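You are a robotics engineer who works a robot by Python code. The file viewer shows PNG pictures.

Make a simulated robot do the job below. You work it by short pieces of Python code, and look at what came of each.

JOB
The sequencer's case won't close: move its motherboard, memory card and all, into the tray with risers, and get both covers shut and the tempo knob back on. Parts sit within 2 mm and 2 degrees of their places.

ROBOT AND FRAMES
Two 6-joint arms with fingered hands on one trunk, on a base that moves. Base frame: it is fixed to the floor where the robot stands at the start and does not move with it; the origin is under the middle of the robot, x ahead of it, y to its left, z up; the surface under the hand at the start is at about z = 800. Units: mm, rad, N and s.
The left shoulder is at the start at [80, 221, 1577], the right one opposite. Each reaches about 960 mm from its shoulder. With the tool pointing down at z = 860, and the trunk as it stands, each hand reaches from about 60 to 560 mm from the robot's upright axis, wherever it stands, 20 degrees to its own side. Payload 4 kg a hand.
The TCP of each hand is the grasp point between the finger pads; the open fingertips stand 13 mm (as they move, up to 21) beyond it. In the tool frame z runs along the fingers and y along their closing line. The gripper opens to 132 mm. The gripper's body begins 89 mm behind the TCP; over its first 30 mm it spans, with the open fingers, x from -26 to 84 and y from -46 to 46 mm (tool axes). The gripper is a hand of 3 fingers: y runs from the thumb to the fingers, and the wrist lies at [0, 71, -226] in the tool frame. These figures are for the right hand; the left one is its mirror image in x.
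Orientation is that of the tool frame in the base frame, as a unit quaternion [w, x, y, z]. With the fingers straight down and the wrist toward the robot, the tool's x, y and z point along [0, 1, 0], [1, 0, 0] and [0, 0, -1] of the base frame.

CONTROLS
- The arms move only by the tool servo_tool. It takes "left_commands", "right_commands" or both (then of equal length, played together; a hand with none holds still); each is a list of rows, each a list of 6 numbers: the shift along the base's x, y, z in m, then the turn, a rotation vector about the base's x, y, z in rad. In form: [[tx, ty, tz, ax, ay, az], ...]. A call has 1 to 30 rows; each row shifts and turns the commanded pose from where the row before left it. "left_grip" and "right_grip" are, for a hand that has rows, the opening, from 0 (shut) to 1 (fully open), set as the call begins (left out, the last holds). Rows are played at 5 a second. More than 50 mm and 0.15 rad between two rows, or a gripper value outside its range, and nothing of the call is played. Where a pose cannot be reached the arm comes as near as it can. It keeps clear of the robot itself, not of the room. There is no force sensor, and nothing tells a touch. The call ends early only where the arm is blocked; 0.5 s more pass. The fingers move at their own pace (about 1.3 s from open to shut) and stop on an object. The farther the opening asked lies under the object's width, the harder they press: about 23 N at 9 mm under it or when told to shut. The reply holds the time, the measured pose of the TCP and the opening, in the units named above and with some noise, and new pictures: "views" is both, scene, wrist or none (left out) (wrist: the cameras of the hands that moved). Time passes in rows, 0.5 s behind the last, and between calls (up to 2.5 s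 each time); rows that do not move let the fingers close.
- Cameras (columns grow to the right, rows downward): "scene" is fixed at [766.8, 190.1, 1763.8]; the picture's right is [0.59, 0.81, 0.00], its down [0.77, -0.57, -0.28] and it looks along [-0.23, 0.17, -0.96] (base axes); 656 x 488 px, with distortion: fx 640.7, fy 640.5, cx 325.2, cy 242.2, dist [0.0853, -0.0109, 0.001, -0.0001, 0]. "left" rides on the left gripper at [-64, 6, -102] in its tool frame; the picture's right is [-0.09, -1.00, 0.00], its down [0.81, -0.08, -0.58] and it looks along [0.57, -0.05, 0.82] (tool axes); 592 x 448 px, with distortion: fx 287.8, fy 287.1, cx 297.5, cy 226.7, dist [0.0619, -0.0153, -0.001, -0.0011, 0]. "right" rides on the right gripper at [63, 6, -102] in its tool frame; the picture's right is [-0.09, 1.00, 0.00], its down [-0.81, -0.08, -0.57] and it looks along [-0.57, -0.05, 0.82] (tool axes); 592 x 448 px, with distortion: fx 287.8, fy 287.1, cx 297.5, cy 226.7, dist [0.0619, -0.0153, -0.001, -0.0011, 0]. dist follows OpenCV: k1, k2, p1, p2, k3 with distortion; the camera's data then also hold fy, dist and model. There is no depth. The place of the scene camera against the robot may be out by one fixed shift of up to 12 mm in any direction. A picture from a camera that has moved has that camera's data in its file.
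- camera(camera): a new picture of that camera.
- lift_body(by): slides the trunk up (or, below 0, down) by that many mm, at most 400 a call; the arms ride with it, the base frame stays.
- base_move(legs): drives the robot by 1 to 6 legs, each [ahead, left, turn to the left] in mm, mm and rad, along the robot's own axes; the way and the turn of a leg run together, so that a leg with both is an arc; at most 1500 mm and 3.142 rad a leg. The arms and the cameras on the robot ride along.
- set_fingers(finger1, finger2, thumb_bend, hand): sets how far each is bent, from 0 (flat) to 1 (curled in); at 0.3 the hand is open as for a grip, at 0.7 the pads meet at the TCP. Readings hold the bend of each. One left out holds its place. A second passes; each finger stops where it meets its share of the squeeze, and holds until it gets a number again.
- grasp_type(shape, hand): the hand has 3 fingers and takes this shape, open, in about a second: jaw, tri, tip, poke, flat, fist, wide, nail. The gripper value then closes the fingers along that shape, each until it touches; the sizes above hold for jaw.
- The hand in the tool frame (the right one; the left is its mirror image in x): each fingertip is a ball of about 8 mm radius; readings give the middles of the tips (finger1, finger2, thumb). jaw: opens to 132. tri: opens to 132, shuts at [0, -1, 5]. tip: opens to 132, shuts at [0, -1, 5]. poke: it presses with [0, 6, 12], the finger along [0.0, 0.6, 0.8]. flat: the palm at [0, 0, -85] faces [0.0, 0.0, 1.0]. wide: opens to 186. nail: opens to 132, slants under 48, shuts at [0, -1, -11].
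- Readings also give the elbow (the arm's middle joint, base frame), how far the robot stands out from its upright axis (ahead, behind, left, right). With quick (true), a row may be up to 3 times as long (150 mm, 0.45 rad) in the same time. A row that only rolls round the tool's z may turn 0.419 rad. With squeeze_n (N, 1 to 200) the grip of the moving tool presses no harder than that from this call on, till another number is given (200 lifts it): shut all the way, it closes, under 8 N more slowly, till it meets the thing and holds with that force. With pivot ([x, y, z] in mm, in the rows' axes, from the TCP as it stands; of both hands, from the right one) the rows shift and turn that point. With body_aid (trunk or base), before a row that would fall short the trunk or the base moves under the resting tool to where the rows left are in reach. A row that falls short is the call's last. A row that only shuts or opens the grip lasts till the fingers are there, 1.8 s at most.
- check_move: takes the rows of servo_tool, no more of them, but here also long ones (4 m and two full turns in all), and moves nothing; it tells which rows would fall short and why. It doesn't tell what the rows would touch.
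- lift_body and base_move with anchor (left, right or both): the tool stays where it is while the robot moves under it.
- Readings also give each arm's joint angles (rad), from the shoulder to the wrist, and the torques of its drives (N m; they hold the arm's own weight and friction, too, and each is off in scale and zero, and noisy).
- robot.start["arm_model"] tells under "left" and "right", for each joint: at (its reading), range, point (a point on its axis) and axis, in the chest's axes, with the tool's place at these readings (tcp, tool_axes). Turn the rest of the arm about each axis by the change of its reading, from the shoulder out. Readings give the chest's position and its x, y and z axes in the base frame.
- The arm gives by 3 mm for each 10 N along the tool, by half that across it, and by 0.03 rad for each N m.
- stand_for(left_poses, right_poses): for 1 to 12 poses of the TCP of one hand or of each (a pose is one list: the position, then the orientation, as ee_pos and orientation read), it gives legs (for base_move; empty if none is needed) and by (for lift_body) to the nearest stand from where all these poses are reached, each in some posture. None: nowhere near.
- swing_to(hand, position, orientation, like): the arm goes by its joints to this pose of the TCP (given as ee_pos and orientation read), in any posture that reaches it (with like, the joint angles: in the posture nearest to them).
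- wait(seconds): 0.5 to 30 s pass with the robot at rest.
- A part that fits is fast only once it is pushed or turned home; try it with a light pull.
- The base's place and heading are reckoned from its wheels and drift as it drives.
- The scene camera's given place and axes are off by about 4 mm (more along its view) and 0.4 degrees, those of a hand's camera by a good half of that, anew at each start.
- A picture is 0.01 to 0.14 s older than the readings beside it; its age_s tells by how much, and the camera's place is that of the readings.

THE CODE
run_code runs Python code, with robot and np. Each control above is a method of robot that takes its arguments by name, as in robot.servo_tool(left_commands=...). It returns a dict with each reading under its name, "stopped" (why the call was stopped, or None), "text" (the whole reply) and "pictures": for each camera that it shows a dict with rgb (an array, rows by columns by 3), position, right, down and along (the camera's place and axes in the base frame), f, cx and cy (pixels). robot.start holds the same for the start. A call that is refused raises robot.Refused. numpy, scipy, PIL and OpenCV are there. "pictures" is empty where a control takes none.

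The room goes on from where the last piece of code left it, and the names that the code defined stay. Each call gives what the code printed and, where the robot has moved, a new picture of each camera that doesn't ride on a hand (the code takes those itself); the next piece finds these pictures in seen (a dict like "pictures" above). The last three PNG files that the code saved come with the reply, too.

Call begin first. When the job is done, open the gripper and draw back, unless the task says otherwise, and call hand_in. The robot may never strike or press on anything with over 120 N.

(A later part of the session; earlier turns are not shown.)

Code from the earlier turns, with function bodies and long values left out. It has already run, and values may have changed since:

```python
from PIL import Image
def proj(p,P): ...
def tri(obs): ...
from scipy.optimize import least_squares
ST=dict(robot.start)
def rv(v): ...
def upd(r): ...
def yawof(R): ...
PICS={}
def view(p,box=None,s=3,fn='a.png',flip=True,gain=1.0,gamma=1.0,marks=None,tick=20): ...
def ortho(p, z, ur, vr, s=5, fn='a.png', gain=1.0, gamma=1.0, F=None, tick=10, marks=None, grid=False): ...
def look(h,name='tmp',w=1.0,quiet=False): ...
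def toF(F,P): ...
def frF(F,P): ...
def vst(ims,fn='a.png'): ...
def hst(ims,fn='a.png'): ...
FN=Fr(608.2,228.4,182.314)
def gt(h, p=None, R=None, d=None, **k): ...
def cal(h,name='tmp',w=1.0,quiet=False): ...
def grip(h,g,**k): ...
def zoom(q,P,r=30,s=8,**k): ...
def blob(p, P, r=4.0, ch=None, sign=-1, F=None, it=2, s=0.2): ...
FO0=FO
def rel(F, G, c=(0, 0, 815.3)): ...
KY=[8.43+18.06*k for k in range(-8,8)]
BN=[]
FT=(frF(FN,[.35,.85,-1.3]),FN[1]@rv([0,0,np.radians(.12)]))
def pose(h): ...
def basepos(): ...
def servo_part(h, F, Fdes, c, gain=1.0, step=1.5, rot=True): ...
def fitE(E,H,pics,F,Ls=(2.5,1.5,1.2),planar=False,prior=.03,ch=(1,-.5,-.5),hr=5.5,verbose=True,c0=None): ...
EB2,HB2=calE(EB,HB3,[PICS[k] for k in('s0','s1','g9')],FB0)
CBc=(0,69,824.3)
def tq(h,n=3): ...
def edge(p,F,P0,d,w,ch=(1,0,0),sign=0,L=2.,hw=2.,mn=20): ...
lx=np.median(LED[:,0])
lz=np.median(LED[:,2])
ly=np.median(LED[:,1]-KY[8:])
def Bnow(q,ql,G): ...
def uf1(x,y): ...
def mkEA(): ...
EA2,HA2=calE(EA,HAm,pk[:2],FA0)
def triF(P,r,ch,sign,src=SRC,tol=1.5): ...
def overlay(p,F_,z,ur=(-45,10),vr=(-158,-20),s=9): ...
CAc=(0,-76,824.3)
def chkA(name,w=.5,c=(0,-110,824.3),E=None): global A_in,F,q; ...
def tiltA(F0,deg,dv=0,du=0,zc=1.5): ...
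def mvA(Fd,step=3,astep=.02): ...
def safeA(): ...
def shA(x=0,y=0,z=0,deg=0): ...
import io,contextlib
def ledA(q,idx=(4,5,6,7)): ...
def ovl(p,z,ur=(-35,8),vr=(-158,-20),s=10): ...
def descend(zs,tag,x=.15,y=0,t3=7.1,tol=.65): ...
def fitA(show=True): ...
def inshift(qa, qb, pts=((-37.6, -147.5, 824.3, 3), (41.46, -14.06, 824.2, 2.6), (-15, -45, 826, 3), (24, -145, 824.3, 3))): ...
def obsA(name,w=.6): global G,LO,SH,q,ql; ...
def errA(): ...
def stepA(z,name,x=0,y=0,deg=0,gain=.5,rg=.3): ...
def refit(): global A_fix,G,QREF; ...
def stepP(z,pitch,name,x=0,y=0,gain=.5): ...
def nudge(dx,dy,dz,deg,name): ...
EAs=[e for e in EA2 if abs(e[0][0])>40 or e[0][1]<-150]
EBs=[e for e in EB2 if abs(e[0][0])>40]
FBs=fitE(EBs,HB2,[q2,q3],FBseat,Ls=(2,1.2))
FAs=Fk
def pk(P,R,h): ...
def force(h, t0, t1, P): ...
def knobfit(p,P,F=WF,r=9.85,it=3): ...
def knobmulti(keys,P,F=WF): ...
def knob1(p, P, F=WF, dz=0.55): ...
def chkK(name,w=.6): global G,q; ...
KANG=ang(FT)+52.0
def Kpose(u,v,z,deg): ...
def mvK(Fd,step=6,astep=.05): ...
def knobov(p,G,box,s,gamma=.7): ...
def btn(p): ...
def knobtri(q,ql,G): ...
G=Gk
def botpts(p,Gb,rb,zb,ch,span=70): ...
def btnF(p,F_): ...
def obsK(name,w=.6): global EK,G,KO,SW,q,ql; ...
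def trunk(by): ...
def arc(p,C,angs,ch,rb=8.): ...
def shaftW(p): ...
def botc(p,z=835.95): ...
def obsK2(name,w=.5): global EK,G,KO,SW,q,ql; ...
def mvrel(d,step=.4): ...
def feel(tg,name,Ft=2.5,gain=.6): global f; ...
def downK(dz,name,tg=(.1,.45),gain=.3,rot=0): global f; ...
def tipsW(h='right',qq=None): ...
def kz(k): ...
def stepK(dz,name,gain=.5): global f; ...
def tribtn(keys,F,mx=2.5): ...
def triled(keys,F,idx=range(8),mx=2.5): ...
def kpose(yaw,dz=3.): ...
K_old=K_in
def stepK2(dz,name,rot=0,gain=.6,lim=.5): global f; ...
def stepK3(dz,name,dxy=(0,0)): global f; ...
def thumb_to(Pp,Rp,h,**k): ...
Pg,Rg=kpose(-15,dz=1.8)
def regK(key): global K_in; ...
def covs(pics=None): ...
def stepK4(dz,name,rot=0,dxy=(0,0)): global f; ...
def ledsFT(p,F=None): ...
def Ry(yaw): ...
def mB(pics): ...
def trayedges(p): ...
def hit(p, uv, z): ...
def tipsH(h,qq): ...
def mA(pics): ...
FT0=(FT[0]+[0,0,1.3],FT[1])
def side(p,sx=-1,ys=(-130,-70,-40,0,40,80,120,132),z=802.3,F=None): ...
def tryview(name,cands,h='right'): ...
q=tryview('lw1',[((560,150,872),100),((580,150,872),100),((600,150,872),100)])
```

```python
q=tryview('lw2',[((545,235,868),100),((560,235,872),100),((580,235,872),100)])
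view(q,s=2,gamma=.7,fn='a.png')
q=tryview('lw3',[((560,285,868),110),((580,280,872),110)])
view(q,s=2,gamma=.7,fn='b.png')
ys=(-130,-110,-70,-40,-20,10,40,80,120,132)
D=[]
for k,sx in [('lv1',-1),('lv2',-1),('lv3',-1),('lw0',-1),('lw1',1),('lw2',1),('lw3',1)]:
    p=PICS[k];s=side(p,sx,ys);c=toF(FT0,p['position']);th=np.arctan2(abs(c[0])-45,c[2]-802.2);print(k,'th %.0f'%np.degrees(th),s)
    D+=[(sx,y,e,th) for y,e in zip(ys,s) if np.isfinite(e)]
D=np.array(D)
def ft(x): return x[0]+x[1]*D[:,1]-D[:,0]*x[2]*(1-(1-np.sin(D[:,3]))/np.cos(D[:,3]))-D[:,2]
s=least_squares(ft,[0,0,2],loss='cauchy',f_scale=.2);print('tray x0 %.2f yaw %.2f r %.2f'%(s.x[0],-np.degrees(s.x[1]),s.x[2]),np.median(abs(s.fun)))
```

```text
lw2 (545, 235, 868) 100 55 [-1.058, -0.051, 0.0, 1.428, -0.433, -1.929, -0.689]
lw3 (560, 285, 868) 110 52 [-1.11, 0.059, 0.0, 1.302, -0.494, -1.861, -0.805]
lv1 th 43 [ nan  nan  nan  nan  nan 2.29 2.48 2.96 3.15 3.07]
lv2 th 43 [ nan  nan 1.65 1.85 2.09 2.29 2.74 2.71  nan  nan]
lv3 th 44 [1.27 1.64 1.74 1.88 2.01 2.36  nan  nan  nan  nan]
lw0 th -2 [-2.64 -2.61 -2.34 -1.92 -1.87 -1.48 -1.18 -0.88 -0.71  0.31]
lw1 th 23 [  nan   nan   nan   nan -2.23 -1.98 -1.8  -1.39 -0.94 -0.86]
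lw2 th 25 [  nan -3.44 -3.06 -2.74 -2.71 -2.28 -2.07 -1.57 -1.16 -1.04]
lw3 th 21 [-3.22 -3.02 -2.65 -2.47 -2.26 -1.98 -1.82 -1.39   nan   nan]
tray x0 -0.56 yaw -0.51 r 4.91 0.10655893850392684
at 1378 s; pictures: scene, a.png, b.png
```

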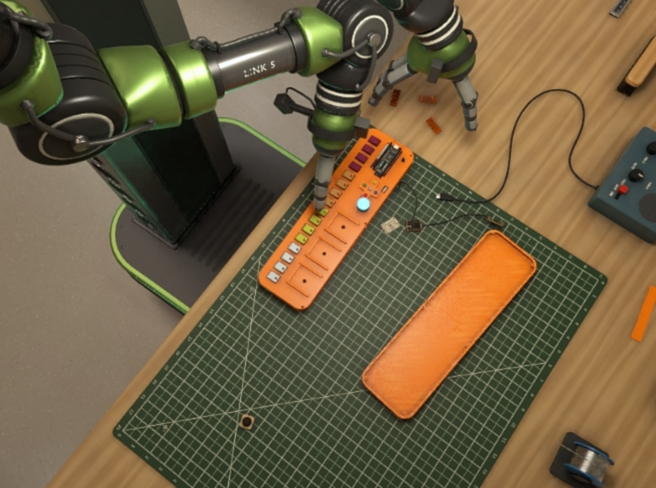

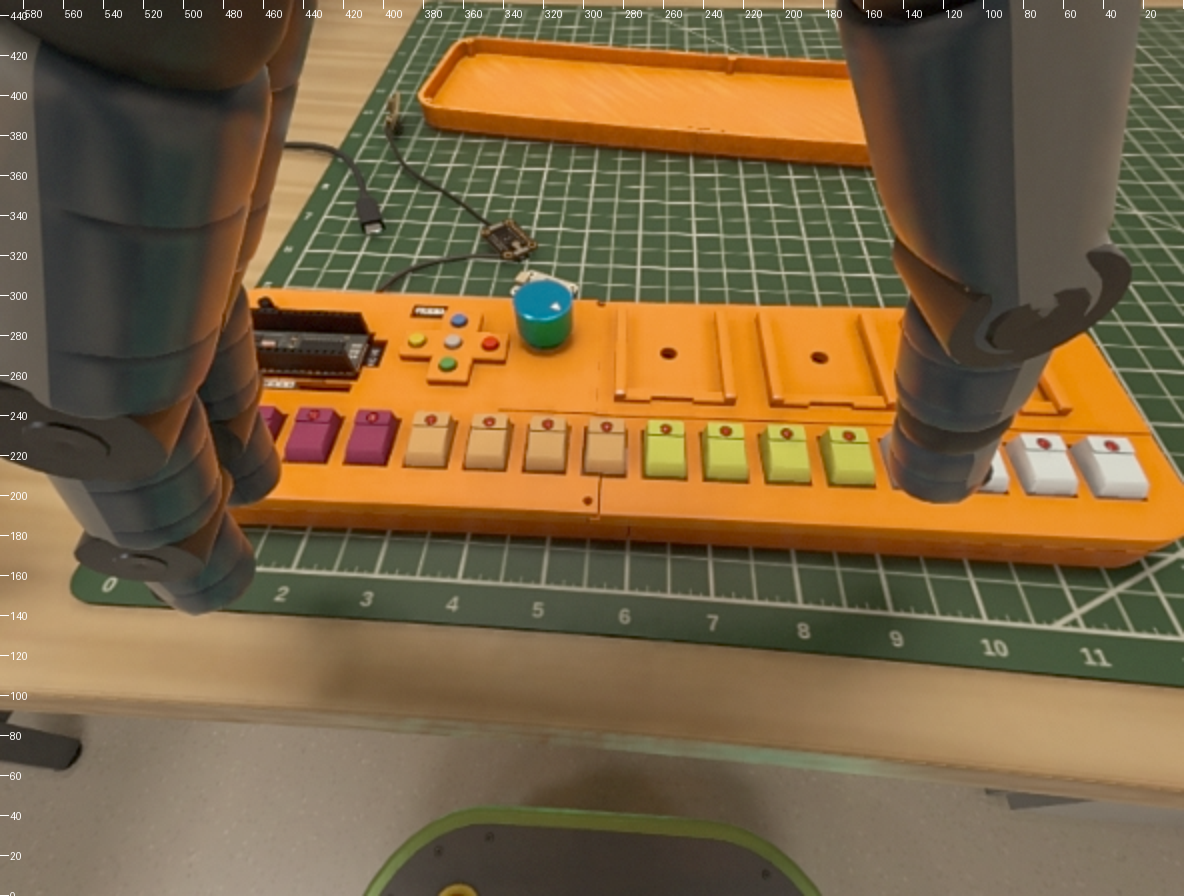

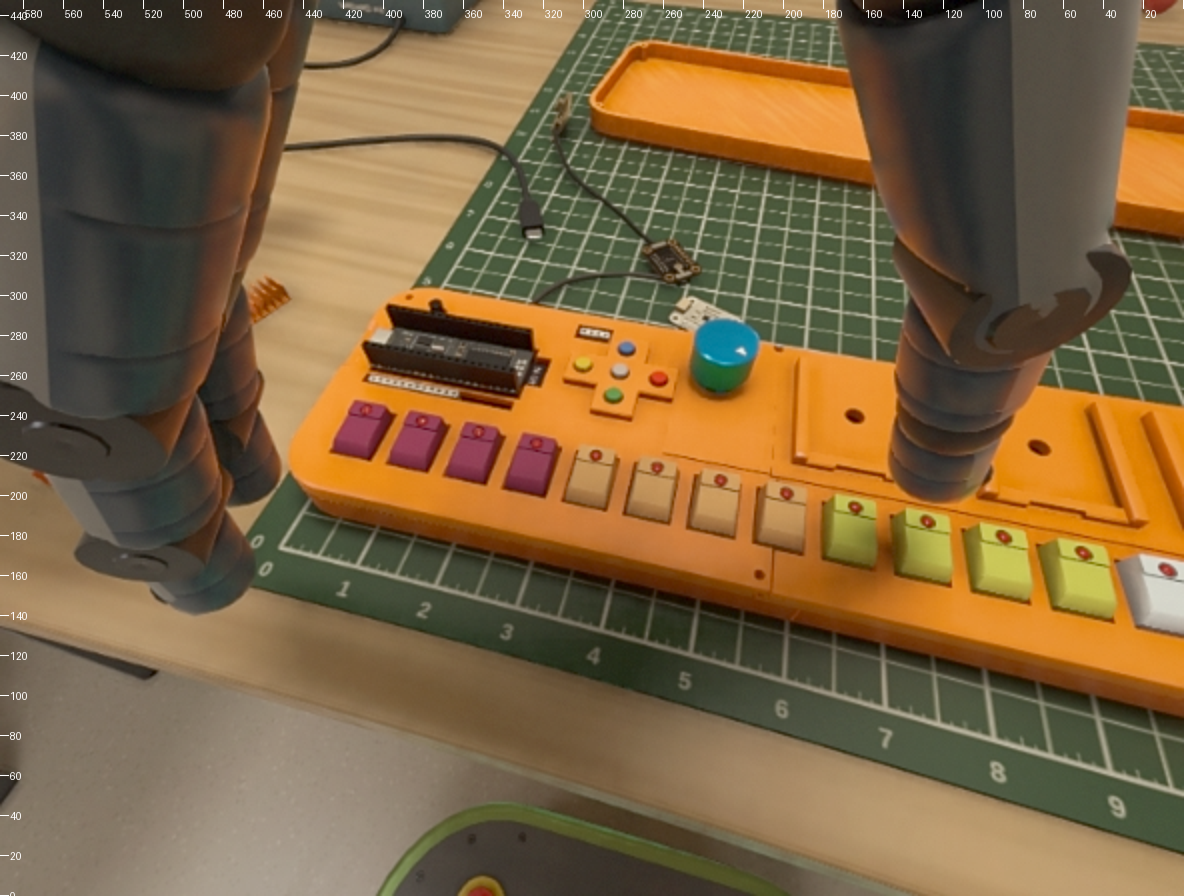

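```python
Rz=rv([0,0,np.radians(-.51)])
FT2=(FT[0]+FT[1]@[-.56,0,0],FT[1]@Rz);FT20=(FT2[0]+[0,0,1.3],FT2[1])
def endE(p,sy,xs):
    o=[];c=toF(FT20,p['position']);th=np.arctan2(abs(c[1])-153,c[2]-802.2)
    for x in xs:
        e=edge(p,FT20,(x,sy*152.,802.3),np.array([0,sy*1.,0]),np.array([1.,0,0]),ch=(1,-1,0),sign=-1,L=4,mn=25,hw=3)
        o.append(np.nan if e is None else 152+e+4.95*(1-(1-np.sin(th))/np.cos(th)))
    return np.round(o,2),round(np.degrees(th))
print('A end',endE(PICS['lv0l'],-1,(-20,0,20)),endE(PICS['lu6'],-1,(-20,0,20)),'B end',endE(PICS['lw0'],1,(-25,-15,-5)))
views=[PICS[k] for k in('lv1','lv2','lv3','lw0','lw1','lw2','lw3','lv0l')]
Fa=fitE(EAs,[HA2[7]],views,FAs,Ls=(2.5,1.5,1.2),planar=False);print('A',rel(Fa,FT2,CAc))
Fb=fitE(EBs,HB2,views,FBs,Ls=(2.5,1.5,1.2),planar=False);print('B',rel(Fb,FT2,CBc))
for y in KY:
    P=np.array((lx,y+ly,lz));ob=[]
    for p in views+[PICS['lu6']]:
        b=blob(p,P,r=3.0,F=FT2,ch=(0,1,0),it=4)
        if b is not None and np.linalg.norm(b-P)<2: ob.append((p,proj(p,frF(FT2,b))[0]))
    if len(ob)>=3:
        X,e=tri(ob);print(round(y),len(ob),np.round(toF(FT2,X)-P,2),round(np.abs(e).max(),2))
C,X=knobmulti(['lv2','lv3','lw2','lw3'],(632,261,840.9));print(toF(FT2,C),toF(FT2,X),'target angle',KANG-.51)
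```

```text
A end (array([156.62, 156.59, 156.63]), 35) (array([156.86, 156.85, 156.86]), 16) B end (array([154.2 , 154.28, 154.35]), 36)
fit edges 80 holes 7 inl 84 med 0.15
A (array([-0.42,  0.17, -0.53]), array([ 0.15, -0.15, -0.03]))
fit edges 78 holes 19 inl 95 med 0.18
B (array([-0.24, -0.01, -0.07]), array([-0.11,  0.55,  0.45]))
-136 3 [ 0.44  0.72 -0.12] 0.9
-118 5 [ 0.16  1.27 -0.05] 1.2
-100 6 [-0.08  0.7  -0.33] 0.9
-82 6 [-0.21  0.99 -0.1 ] 0.7
-64 6 [-0.3   0.87  0.01] 0.3
-46 6 [-0.32  0.85 -0.03] 0.3
-28 6 [-0.34  0.86 -0.02] 0.4
-10 8 [-0.37  0.84 -0.02] 0.3
8 8 [-0.42  0.87 -0.04] 0.4
26 7 [-0.58  0.76 -0.01] 0.2
45 7 [-0.61  0.78 -0.03] 0.3
63 7 [-0.62  0.83 -0.07] 0.2
81 5 [-0.64  0.79 -0.05] 0.1
99 5 [-0.7   0.78 -0.06] 0.1
117 4 [-0.75  0.83 -0.07] 0.1
135 4 [-0.91  0.78 -0.18] 0.4
mark [628.2  255.59 841.29] centre [632.1  260.63 840.46] angle -127.73 r 6.37 [-134.76, -132.92, -121.89, -122.97] [9.85, 9.88, 9.94, 10.11]
[-24.75 -32.25 841.76] [-20.69 -27.35 842.59] target angle -126.07600000000001
at 1378 s; pictures: none, as the robot has not moved
```

```python
print('FN in FT',toF(FT,FN[0]))
print('bosses in FT2',[np.round(b[:2]+[-.12,-.9],2).tolist() for b in BN])
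print('HA2',[np.round(h,2).tolist() for h in HA2]);print('HB2',[np.round(h,2).tolist() for h in HB2])
allv=views+[PICS['lu6']]
for b in BN:
    P=np.r_[b[:2]+[-.12,-.9],824.3 ];ob=[]
    for p in allv:
        try: x=blob(p,P,r=2.8,F=FT2,it=4)
        except Exception: x=None
        if x is not None and np.linalg.norm(x-P)<2.2: ob.append((p,proj(p,frF(FT2,x))[0]))
    if len(ob)>=2:
        X,e=tri(ob);print(np.round(P[:2],1),len(ob),np.round(toF(FT2,X)-P,2),round(np.abs(e).max(),2))
    else: print(np.round(P[:2],1),len(ob))
hst([zoom(PICS['lw0'],frF(FT2,(-35,150,815)),r=40,s=6,gamma=.8),zoom(PICS['lv0l'],frF(FT2,(-30,-150,815)),r=40,s=6,gamma=.8)],'a.png')
hst([zoom(PICS['lv1'],frF(FT2,(-40,145,815)),r=30,s=8,gamma=.8),zoom(PICS['lv3'],frF(FT2,(-40,-145,815)),r=30,s=8,gamma=.8)],'b.png')
```

```text
FN in FT [-0.35 -0.85  1.3 ]
bosses in FT2 [[-42.42, -13.55], [41.34, -14.11], [-37.69, -147.79], [37.37, -148.11], [-37.75, 146.76], [38.09, 146.13]]
HA2 [[-24.61, -32.56, 825.2, 6.5], [-32.3, -134.2, 824.44, 5.0], [-16.86, -63.88, 827.57, 4.9], [-16.75, -50.96, 827.52, 4.9], [-16.98, -76.39, 827.49, 4.9], [-6.42, -63.77, 827.61, 4.9], [-27.46, -63.79, 827.51, 4.9], [41.46, -14.06, 824.2, 2.5]]
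HB2 [[-18.33, 11.27, 824.93, 5.5], [-18.23, 62.46, 824.95, 5.5], [-18.13, 114.04, 825.02, 5.5]]
[-42.4 -13.6] 2 [-0.54  0.41  0.84] 0.0
[ 41.3 -14.1] 8 [-0.11  0.43  0.06] 0.4
[ -37.7 -147.8] 5 [-0.08  0.54 -0.18] 0.4
[  37.4 -148.1] 0
[-37.8 146.8] 2 [-1.08  0.34  0.59] 0.1
[ 38.1 146.1] 0
at 1378 s; pictures: a.png, b.png
```

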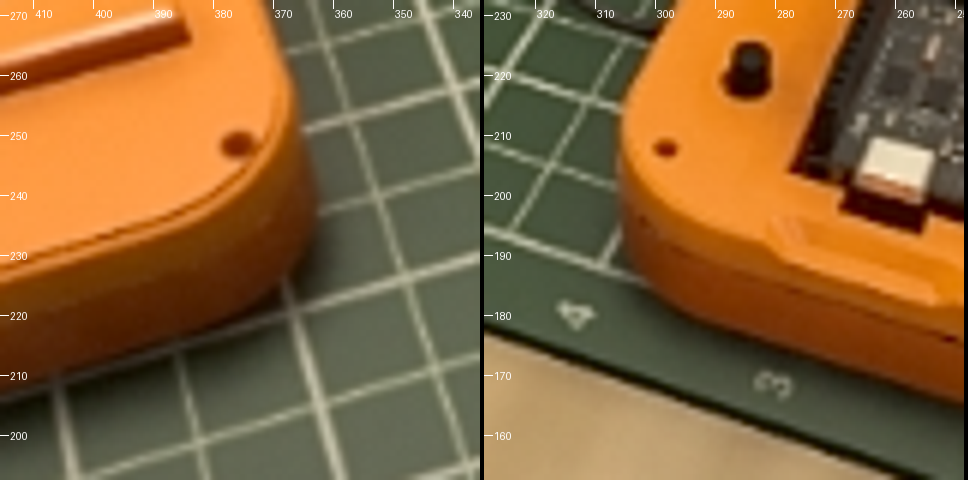

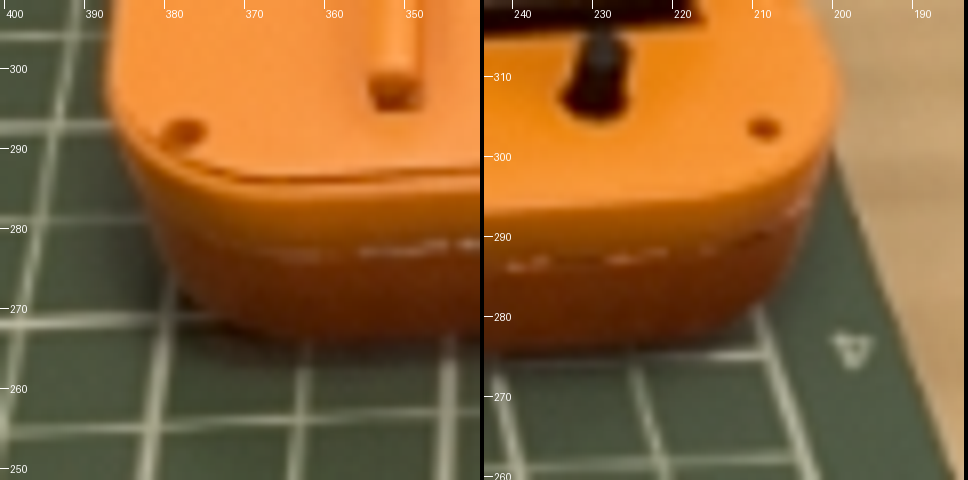

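```python
def knobrel(p,F,zt):
    pts=[]
    for y in KY[4:15]:
        P=np.array((lx,y+ly,lz));b=blob(p,P,r=3.2,F=F,ch=(0,1,0),it=4)
        if b is not None and np.linalg.norm(b-P)<2.6: pts.append(b[:2])
    pts=np.array(pts)
    s=least_squares(lambda x:x[0]+x[1]*pts[:,1]-pts[:,0],[lx,0],loss='cauchy',f_scale=.1);yaw=-np.degrees(s.x[1])
    o=knob1(p,(-24.8,-32.2,zt),F)
    return 'n %d board yaw %.2f x0 %.2f knob %s ang %.1f rel %.2f r %.2f'%(len(pts),yaw,s.x[0]-lx,o[0],o[1],o[1]-yaw,o[2])
for k in['k0','k1','k2','c6','c7']:
    try: print(k,knobrel(PICS[k],FO0,843.35))
    except Exception as e: print(k,'fail')
for k in['lj2','lq0','lq1','lt2','lu2','lu6']:
    try: print(k,knobrel(PICS[k],FT,842.2))
    except Exception as e: print(k,'fail',e)
```

```text
k0 n 10 board yaw -0.18 x0 -0.12 knob [-24.59 -32.2 ] ang 52.5 rel 52.68 r 6.13
k1 n 8 board yaw -0.19 x0 -0.12 knob [-24.74 -32.32] ang 51.9 rel 52.09 r 6.31
k2 n 7 board yaw -0.21 x0 0.01 knob [-24.56 -32.13] ang 51.9 rel 52.11 r 6.29
c6 n 10 board yaw -0.16 x0 -0.24 knob [-24.5 -32. ] ang 52.6 rel 52.76 r 5.94
c7 n 11 board yaw -0.15 x0 -0.17 knob [-24.69 -32.11] ang 51.2 rel 51.35 r 6.15
lj2 n 10 board yaw 0.33 x0 -0.50 knob [-24.63 -32.72] ang 51.3 rel 50.97 r 6.23
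lq0 n 9 board yaw 0.78 x0 -0.96 knob [-24.83 -32.5 ] ang 51.0 rel 50.22 r 6.26
lq1 n 9 board yaw 0.78 x0 -0.96 knob [-24.81 -32.48] ang 51.3 rel 50.52 r 6.26
lt2 n 11 board yaw -0.03 x0 -0.61 knob [-24.95 -32.05] ang 50.6 rel 50.63 r 6.26
lu2 n 11 board yaw 0.01 x0 -0.67 knob [-24.85 -31.91] ang 50.3 rel 50.29 r 6.12
lu6 n 10 board yaw -0.37 x0 -1.06 knob [-25.4  -31.59] ang 50.4 rel 50.77 r 6.07
at 1378 s; pictures: none, as the robot has not moved
```

```python
with contextlib.redirect_stdout(io.StringIO()):
    gt('right',(580,200,878),Ry(100),quiet=True)
    gt('right',(720,160,865),Ry(90),quiet=True)
    gt('right',(720,160,858),Ry(10),quiet=True)
    gt('right',(700,200,866),Ry(-8),quiet=True)
    grip('right',.28,squeeze_n=3)
K_in=K_old;KW=np.array([632.1,260.65,840.9])
def alignK(yaw,dz=1.5,tag='lx'):
    global q,Pg,Rg
    Pg,Rg=kpose(yaw,dz=dz)
    Pg=Pg-Rg@np.array([0,.4,0])     # the closed grip sits a little toward the fingers
    with contextlib.redirect_stdout(io.StringIO()):
        gt('right',Pg+[0,0,24],Rg,quiet=True);q=cal('right',tag+'0',w=.5,quiet=True)
        gt('right',Pg+[0,0,7],Rg,quiet=True);q=cal('right',tag+'1',w=.5,quiet=True)
    for i in range(8):
        e=Pg-q['tcpv']
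        if np.abs(e*[1,1,.6]).max()<.35: break
        mvrel(e*(.8 if i<1 else .55),step=1.);q=cal('right',tag+'2',w=.5,quiet=True);print(q['tcpv']-Pg,yawof(q['Rv']))
    print(knobrel(q,FT2,842.2))
alignK(-6)
zoom(q,KW,r=80,s=4,gamma=.7).save('a.png')
```

```text
[-0.31  1.37  0.3 ] -5.774673681508059
[-0.35 -0.12  0.81] -5.777451038727718
[-0.39 -0.12  0.8 ] -5.7742302511201515
[0.45 0.31 0.04] -5.780287025662984
[ 0.44 -1.15 -0.41] -5.780724177726806
[-0.08 -0.44  0.04] -5.770891853155572
[-0.61  0.27  0.53] -5.771055285212589
[ 0.26  0.72 -0.07] -5.783848629160447
n 10 board yaw 0.11 x0 -0.47 knob [-24.69 -32.14] ang 50.9 rel 50.79 r 6.22
at 1398 s; pictures: scene, a.png
```

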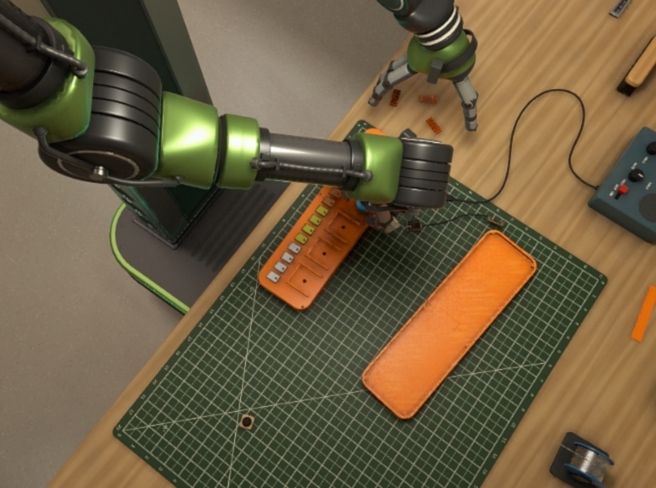

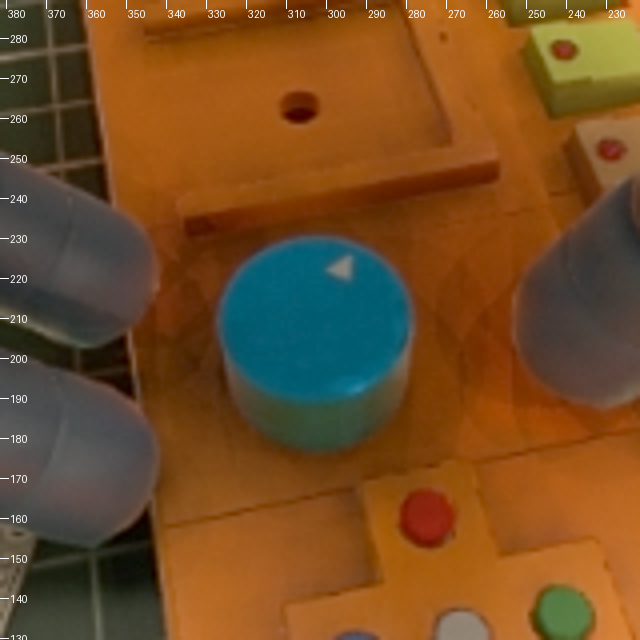

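```python
t0=tq('right',3)
grip('right',.16,squeeze_n=3)
grip('right',0,squeeze_n=3);q=cal('right','lx3',w=.8,quiet=True);ql=look('left','lx3l',w=0,quiet=True)
print(knobrel(q,FT2,842.2),force('right',t0,tq('right',2),KW),kz('lx3'))
regK('lx3');f=obsK2('lx4');print(np.mean([b for b in btn(ql) if b],0)-np.mean([b for b in btn(q) if b],0))
```

```text
right w 21.4 [[12.3, 18.5, 5.0], [-12.4, 19.0, 5.5], [0.2, -18.8, 4.7]] [0.64, 0.64, 0.63] t 1401.0
right w 10.8 [[11.8, 14.1, 5.8], [-12.4, 14.3, 6.1], [-0.3, -14.2, 4.4]] [0.66, 0.66, 0.67] t 1402.0
n 9 board yaw -0.12 x0 -0.43 knob [-25.01 -31.92] ang 49.5 rel 49.62 r 6.24 [-0.46 -0.22  0.6 ] [632.38 260.39 840.48]
reg [632.38 260.39 840.48] (array([632.36, 260.31]), -128.5, 6.24, 9.98)
lx4 err [ -0.69  -0.22 -11.4 ] grip [-0.02  0.01] ang -3.0 shaft [-26.39 -31.86] F [-0.3 -0.3  0.5]
[ 0.14 -0.36]
at 1405 s; pictures: scene
```

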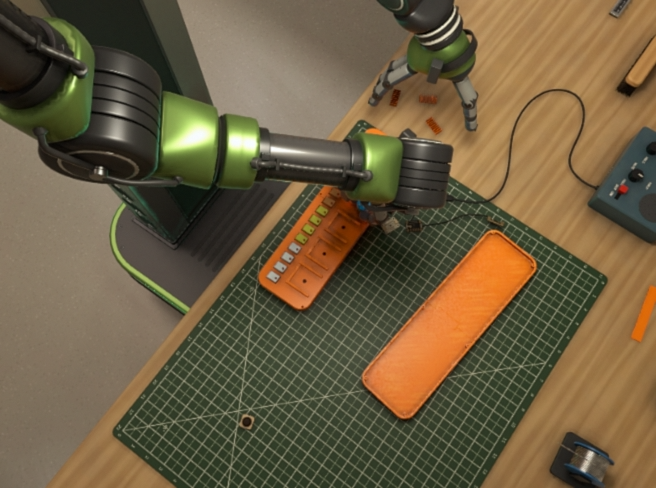

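```python
def turnK(dz,name,rot=0,dxy=(0,0)):
    global f
    if rot:
        Fd=(G[0]+np.r_[dxy,dz],rv([0,0,np.radians(rot)])@G[1])
        with contextlib.redirect_stdout(io.StringIO()): servo_part('right',G,Fd,np.zeros(3),step=.5)
    else: mvrel(np.r_[dxy,dz],step=.5)
    with contextlib.redirect_stdout(io.StringIO()): f=obsK2(name)
    print(name,knobrel(q,FT2,842.2),'F',np.round(f,1),'hand yaw %.2f'%yawof(q['Rv']),'L-R',np.round(np.mean([b for b in btn(ql) if b],0)-np.mean([b for b in btn(q) if b],0),2))
turnK(-.8,'ly0')
turnK(0,'ly1',rot=2.7,dxy=(-.2,.2))
```

```text
ly0 n 9 board yaw -0.00 x0 -0.47 knob [-24.83 -32.47] ang 49.2 rel 49.20 r 6.26 F [-0.5  0.2  1.7] hand yaw -5.80 L-R [ 0.11 -0.24]
ly1 n 9 board yaw -0.06 x0 -0.85 knob [-25.24 -31.76] ang 50.5 rel 50.56 r 6.19 F [-0.4 -0.2  1.7] hand yaw -3.29 L-R [ 0.1  -0.36]
at 1409 s; pictures: scene
```

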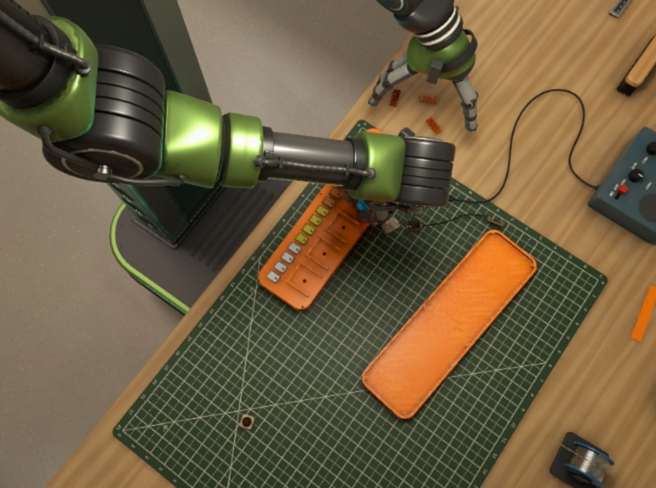

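```python
turnK(0,'ly2',rot=1.8,dxy=(-.45,.3))
```

```text
ly2 n 9 board yaw 0.27 x0 0.04 knob [-24.03 -32.4 ] ang 52.4 rel 52.13 r 6.21 F [0.8 0.6 1.9] hand yaw -1.49 L-R [ 0.03 -0.32]
at 1412 s; pictures: scene
```

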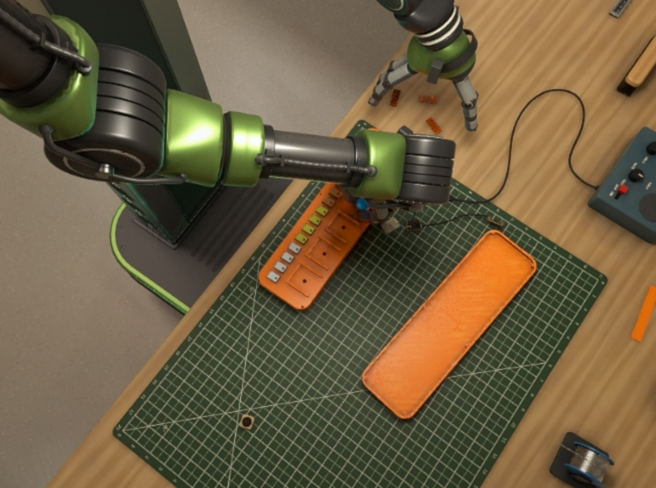

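```python
grip('right',0,squeeze_n=1.5)
grip('right',.3,squeeze_n=1.5)
q=cal('right','lz0',w=.6,quiet=True);ql=look('left','lz0l',w=0,quiet=True);print(knobrel(q,FT2,842.2),kz('lz0'))
mvrel([0,0,6],step=2);mvrel([0,0,20],step=6)
grip('right',1.,squeeze_n=200)
q=cal('right','lz1',w=.6,quiet=True);ql=look('left','lz1l',w=0,quiet=True);print(knobrel(q,FT2,842.2),kz('lz1'))
print(ledsFT(q,FT2))
Fa=fitE(EAs,[HA2[7]],[q,ql],Fa,Ls=(2.5,1.5,1.2),planar=True);print('A',rel(Fa,FT2,CAc))
Fb=fitE(EBs,HB2,[q,PICS['lz0']],Fb,Ls=(2.5,1.5,1.2),planar=True);print('B',rel(Fb,FT2,CBc))
print(trayedges(ql))
box=(160,140,310,215)
vst([view(PICS['lv0l'],box,s=7,fn=None,gamma=.8),view(ql,box,s=7,fn=None,gamma=.8)])
```

```text
right w 11.3 [[11.7, 13.8, 5.4], [-12.5, 14.9, 6.3], [-0.3, -14.2, 4.4]] [0.66, 0.66, 0.67] t 1412.3
right w 38.6 [[12.3, 27.3, 4.1], [-11.9, 28.1, 6.7], [-0.6, -29.1, 3.8]] [0.58, 0.58, 0.58] t 1413.7
n 10 board yaw 0.27 x0 0.06 knob [-24.14 -32.23] ang 52.4 rel 52.13 r 6.27 [631.43 260.53 840.29]
right w 131.0 [[11.9, 74.1, 5.0], [-11.9, 73.6, 4.5], [-0.2, -75.3, 4.1]] [0.3, 0.3, 0.31] t 1417.6
n 11 board yaw 0.25 x0 0.01 knob [-24.17 -32.2 ] ang 52.4 rel 52.15 r 6.25 [631.5  260.47 840.22]
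[(-100, -1.84, 0.92), (-82, -2.42, 1.12), (-64, 0.33, 1.13), (-46, 0.18, 1.13), (-28, 0.13, 1.09), (-10, 0.01, 1.04), (8, -0.04, 0.96), (26, -0.09, 0.96), (45, -0.18, 0.98), (63, -0.21, 0.83), (81, -0.31, 0.8), (99, -0.42, 0.82), (117, -0.59, 0.83), (135, -0.61, 0.93)]
fit edges 27 holes 2 inl 29 med 0.12
A (array([-0.11, -0.01, -0.53]), array([ 0.15, -0.16,  0.29]))
fit edges 31 holes 6 inl 43 med 0.08
B (array([-0.43, -0.15, -0.07]), array([-0.12,  0.55,  0.23]))
[-1.37 -1.41 -1.46 -1.51 -1.65]
at 1418 s; pictures: scene, a.png
```

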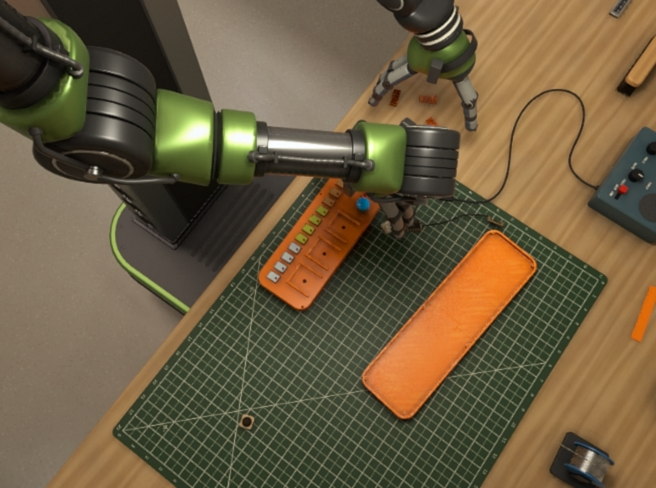

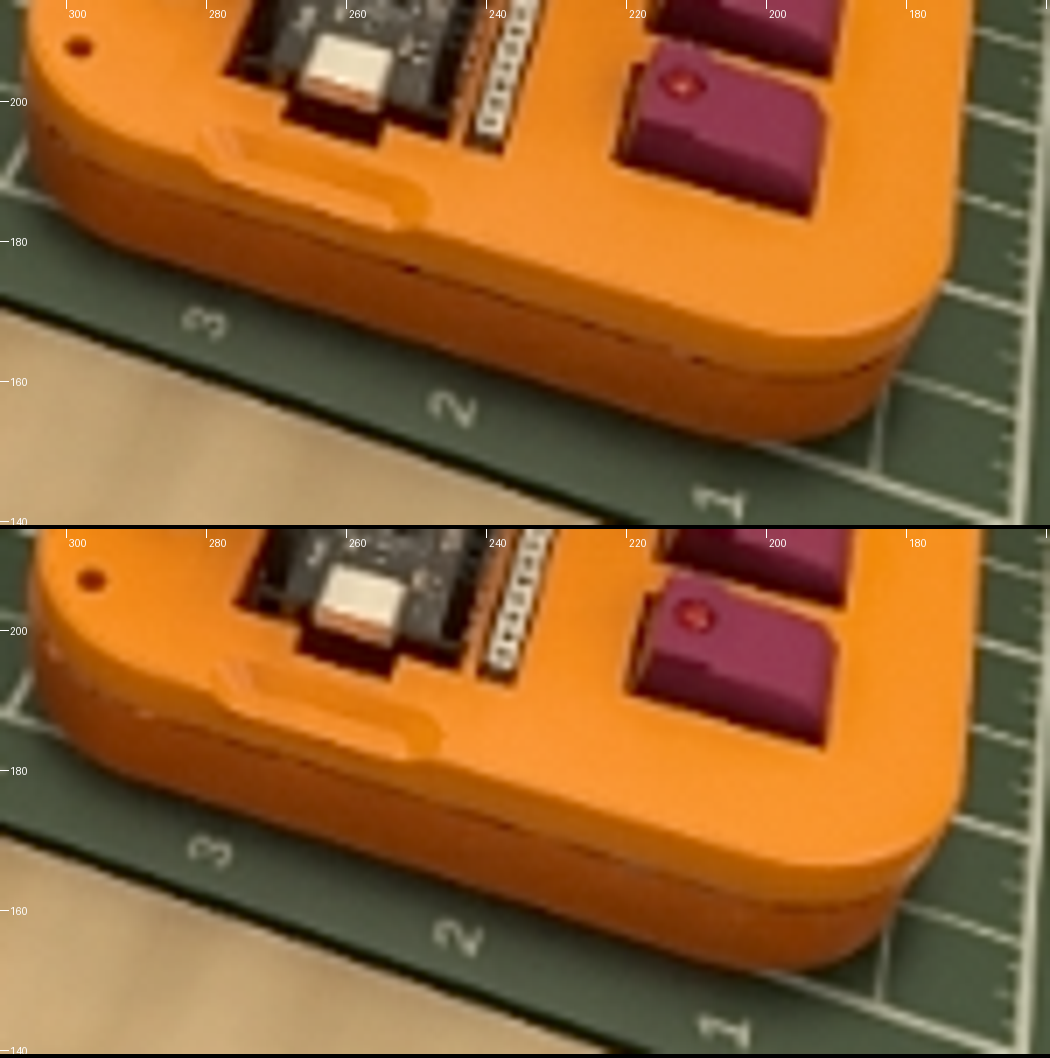

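```python
Fnow=(frF(FT2,(0,.1,0)),FT2[1]@rv([0,0,np.radians(.25)]))
Forg=(FO0[0]+FO0[1]@[-.2,0,0],FO0[1]@rv([0,0,np.radians(-.18)]))
a=ortho(PICS['k1'],824.,(-40,5),(-115,-70),s=10,fn=None,gamma=.7,F=Forg,grid=True)
b=ortho(q,824.,(-40,5),(-115,-70),s=10,fn=None,gamma=.7,F=Fnow,grid=True)
print(toF(Forg,PICS['k1']['position']),toF(Fnow,q['position']))
hst([a,b])
view(q,s=2,gamma=.8,fn='b.png')
```

```text
[-27.09 -94.76 954.57] [-31.9  -94.47 966.77]
at 1418 s; pictures: a.png, b.png
```

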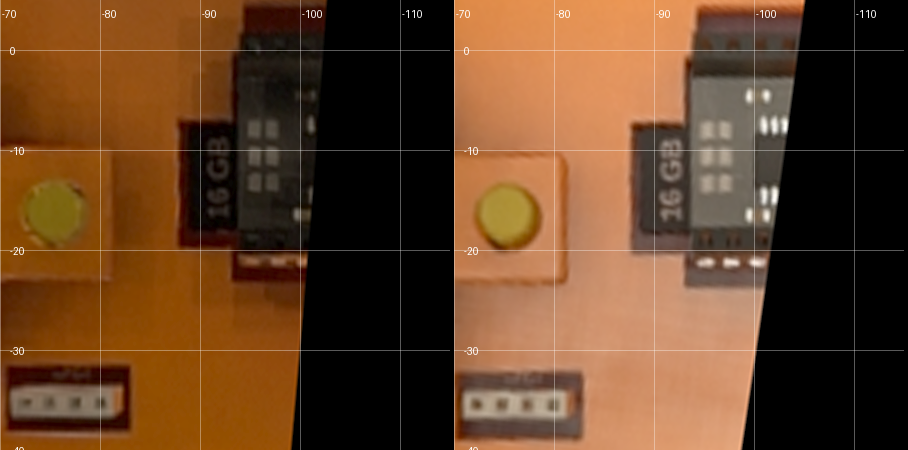

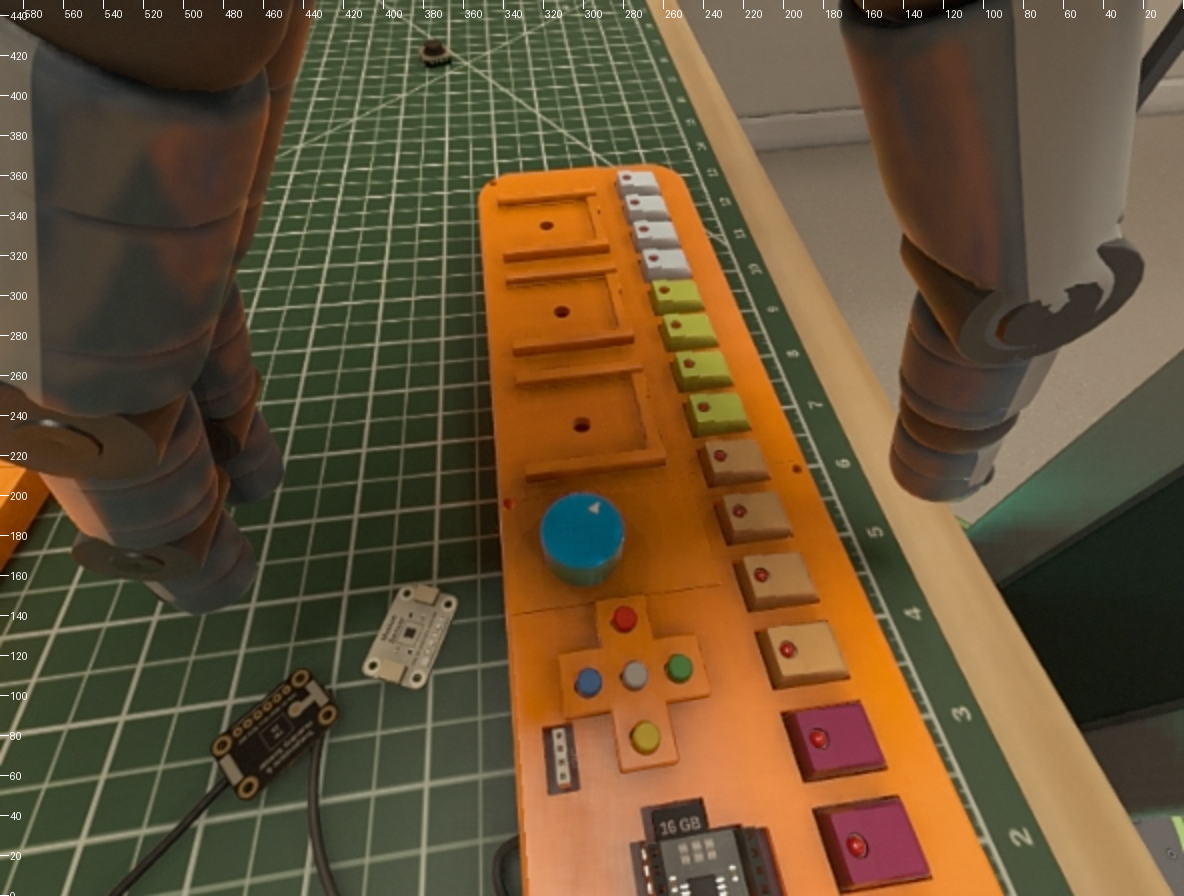

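```python
with contextlib.redirect_stdout(io.StringIO()):
    gt('right',(700,190,868),Ry(-25),quiet=True)
    gt('right',(700,130,900),Ry(-90),quiet=True)
    gt('right',(660,40,960),Ry(-100),quiet=True)
    gt('left',d=[0,15,75],quiet=True)
print(pose('right')[0],pose('left')[0],basepos())
r=upd(robot.base_move(legs=[[-200.,0.,0.]]));print(r['stopped'])
upd(robot.wait(seconds=2.))
print(pose('right')[0],pose('left')[0],basepos(),ST['left_grip_width'],ST['right_grip_width'])
s1=robot.camera(camera='scene')['pictures']['scene']['rgb'];s0=robot.start['pictures']['scene']['rgb']
hst([Image.fromarray(s0),Image.fromarray(s1)],'a.png')
Image.fromarray(s1).crop((230,100,570,440)).resize((1020,1020),Image.BICUBIC).save('b.png')
```

```text
[660.83  38.12 961.2 ] [623.37 438.74 959.1 ] (array([289.05, 215.92]), np.float64(0.033959995110090346))
None
[456.02  30.12 961.1 ] [421.25 431.25 959.4 ] (array([ 79.94, 208.25]), np.float64(0.0319599951100904)) 131.7 131.6
at 1429 s; pictures: scene, a.png, b.png
```

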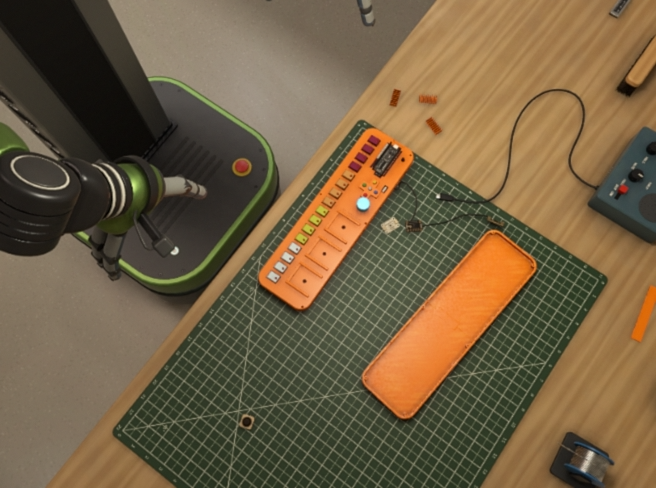

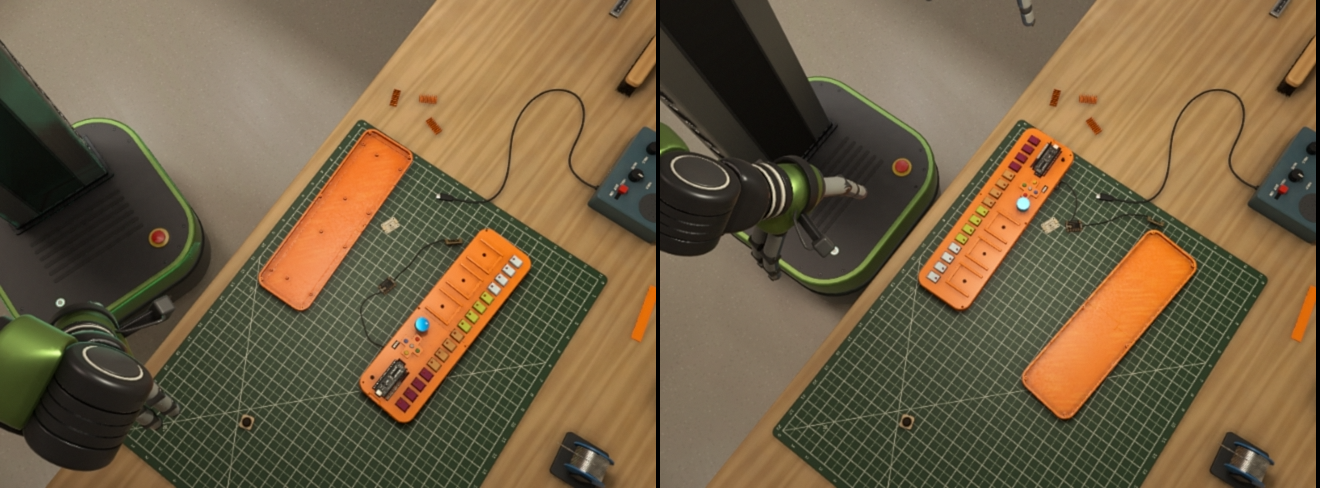

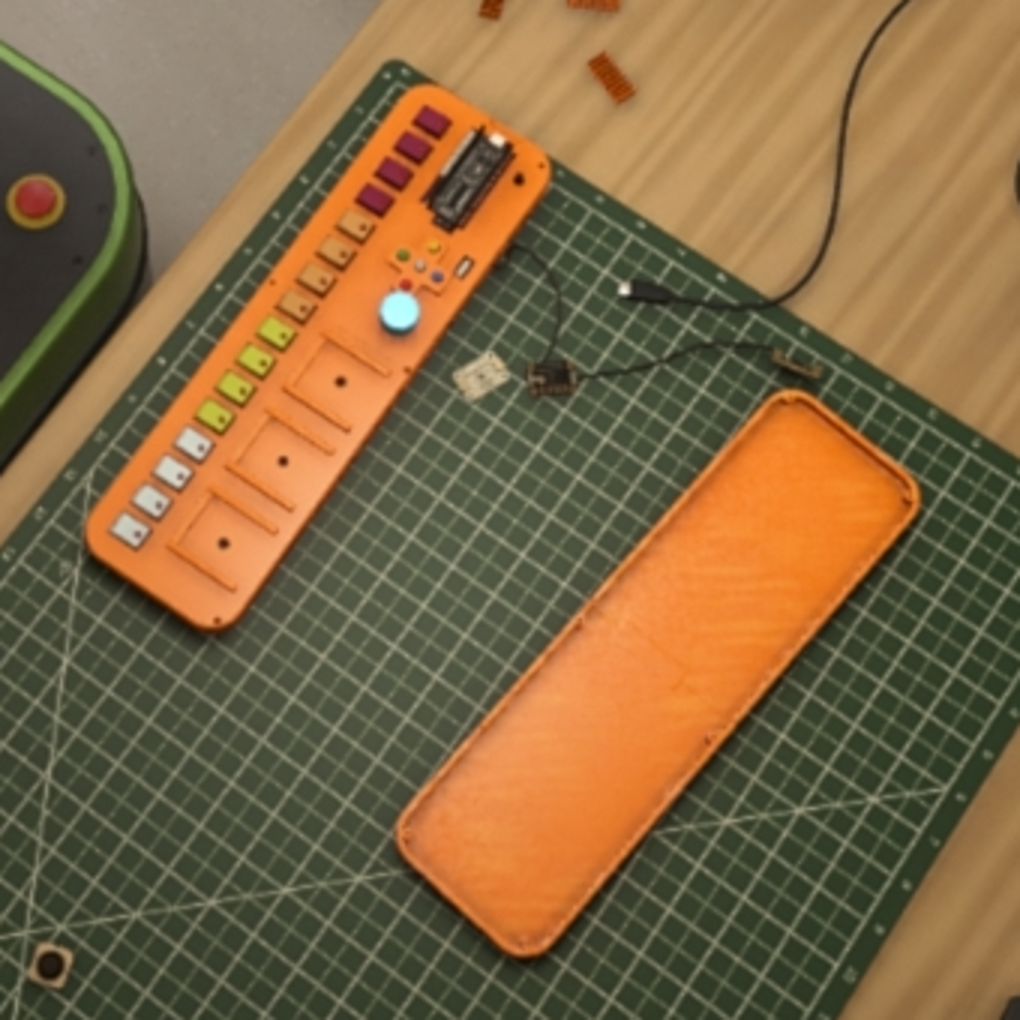

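Request:
hand_in()

```text
Handed in.
```

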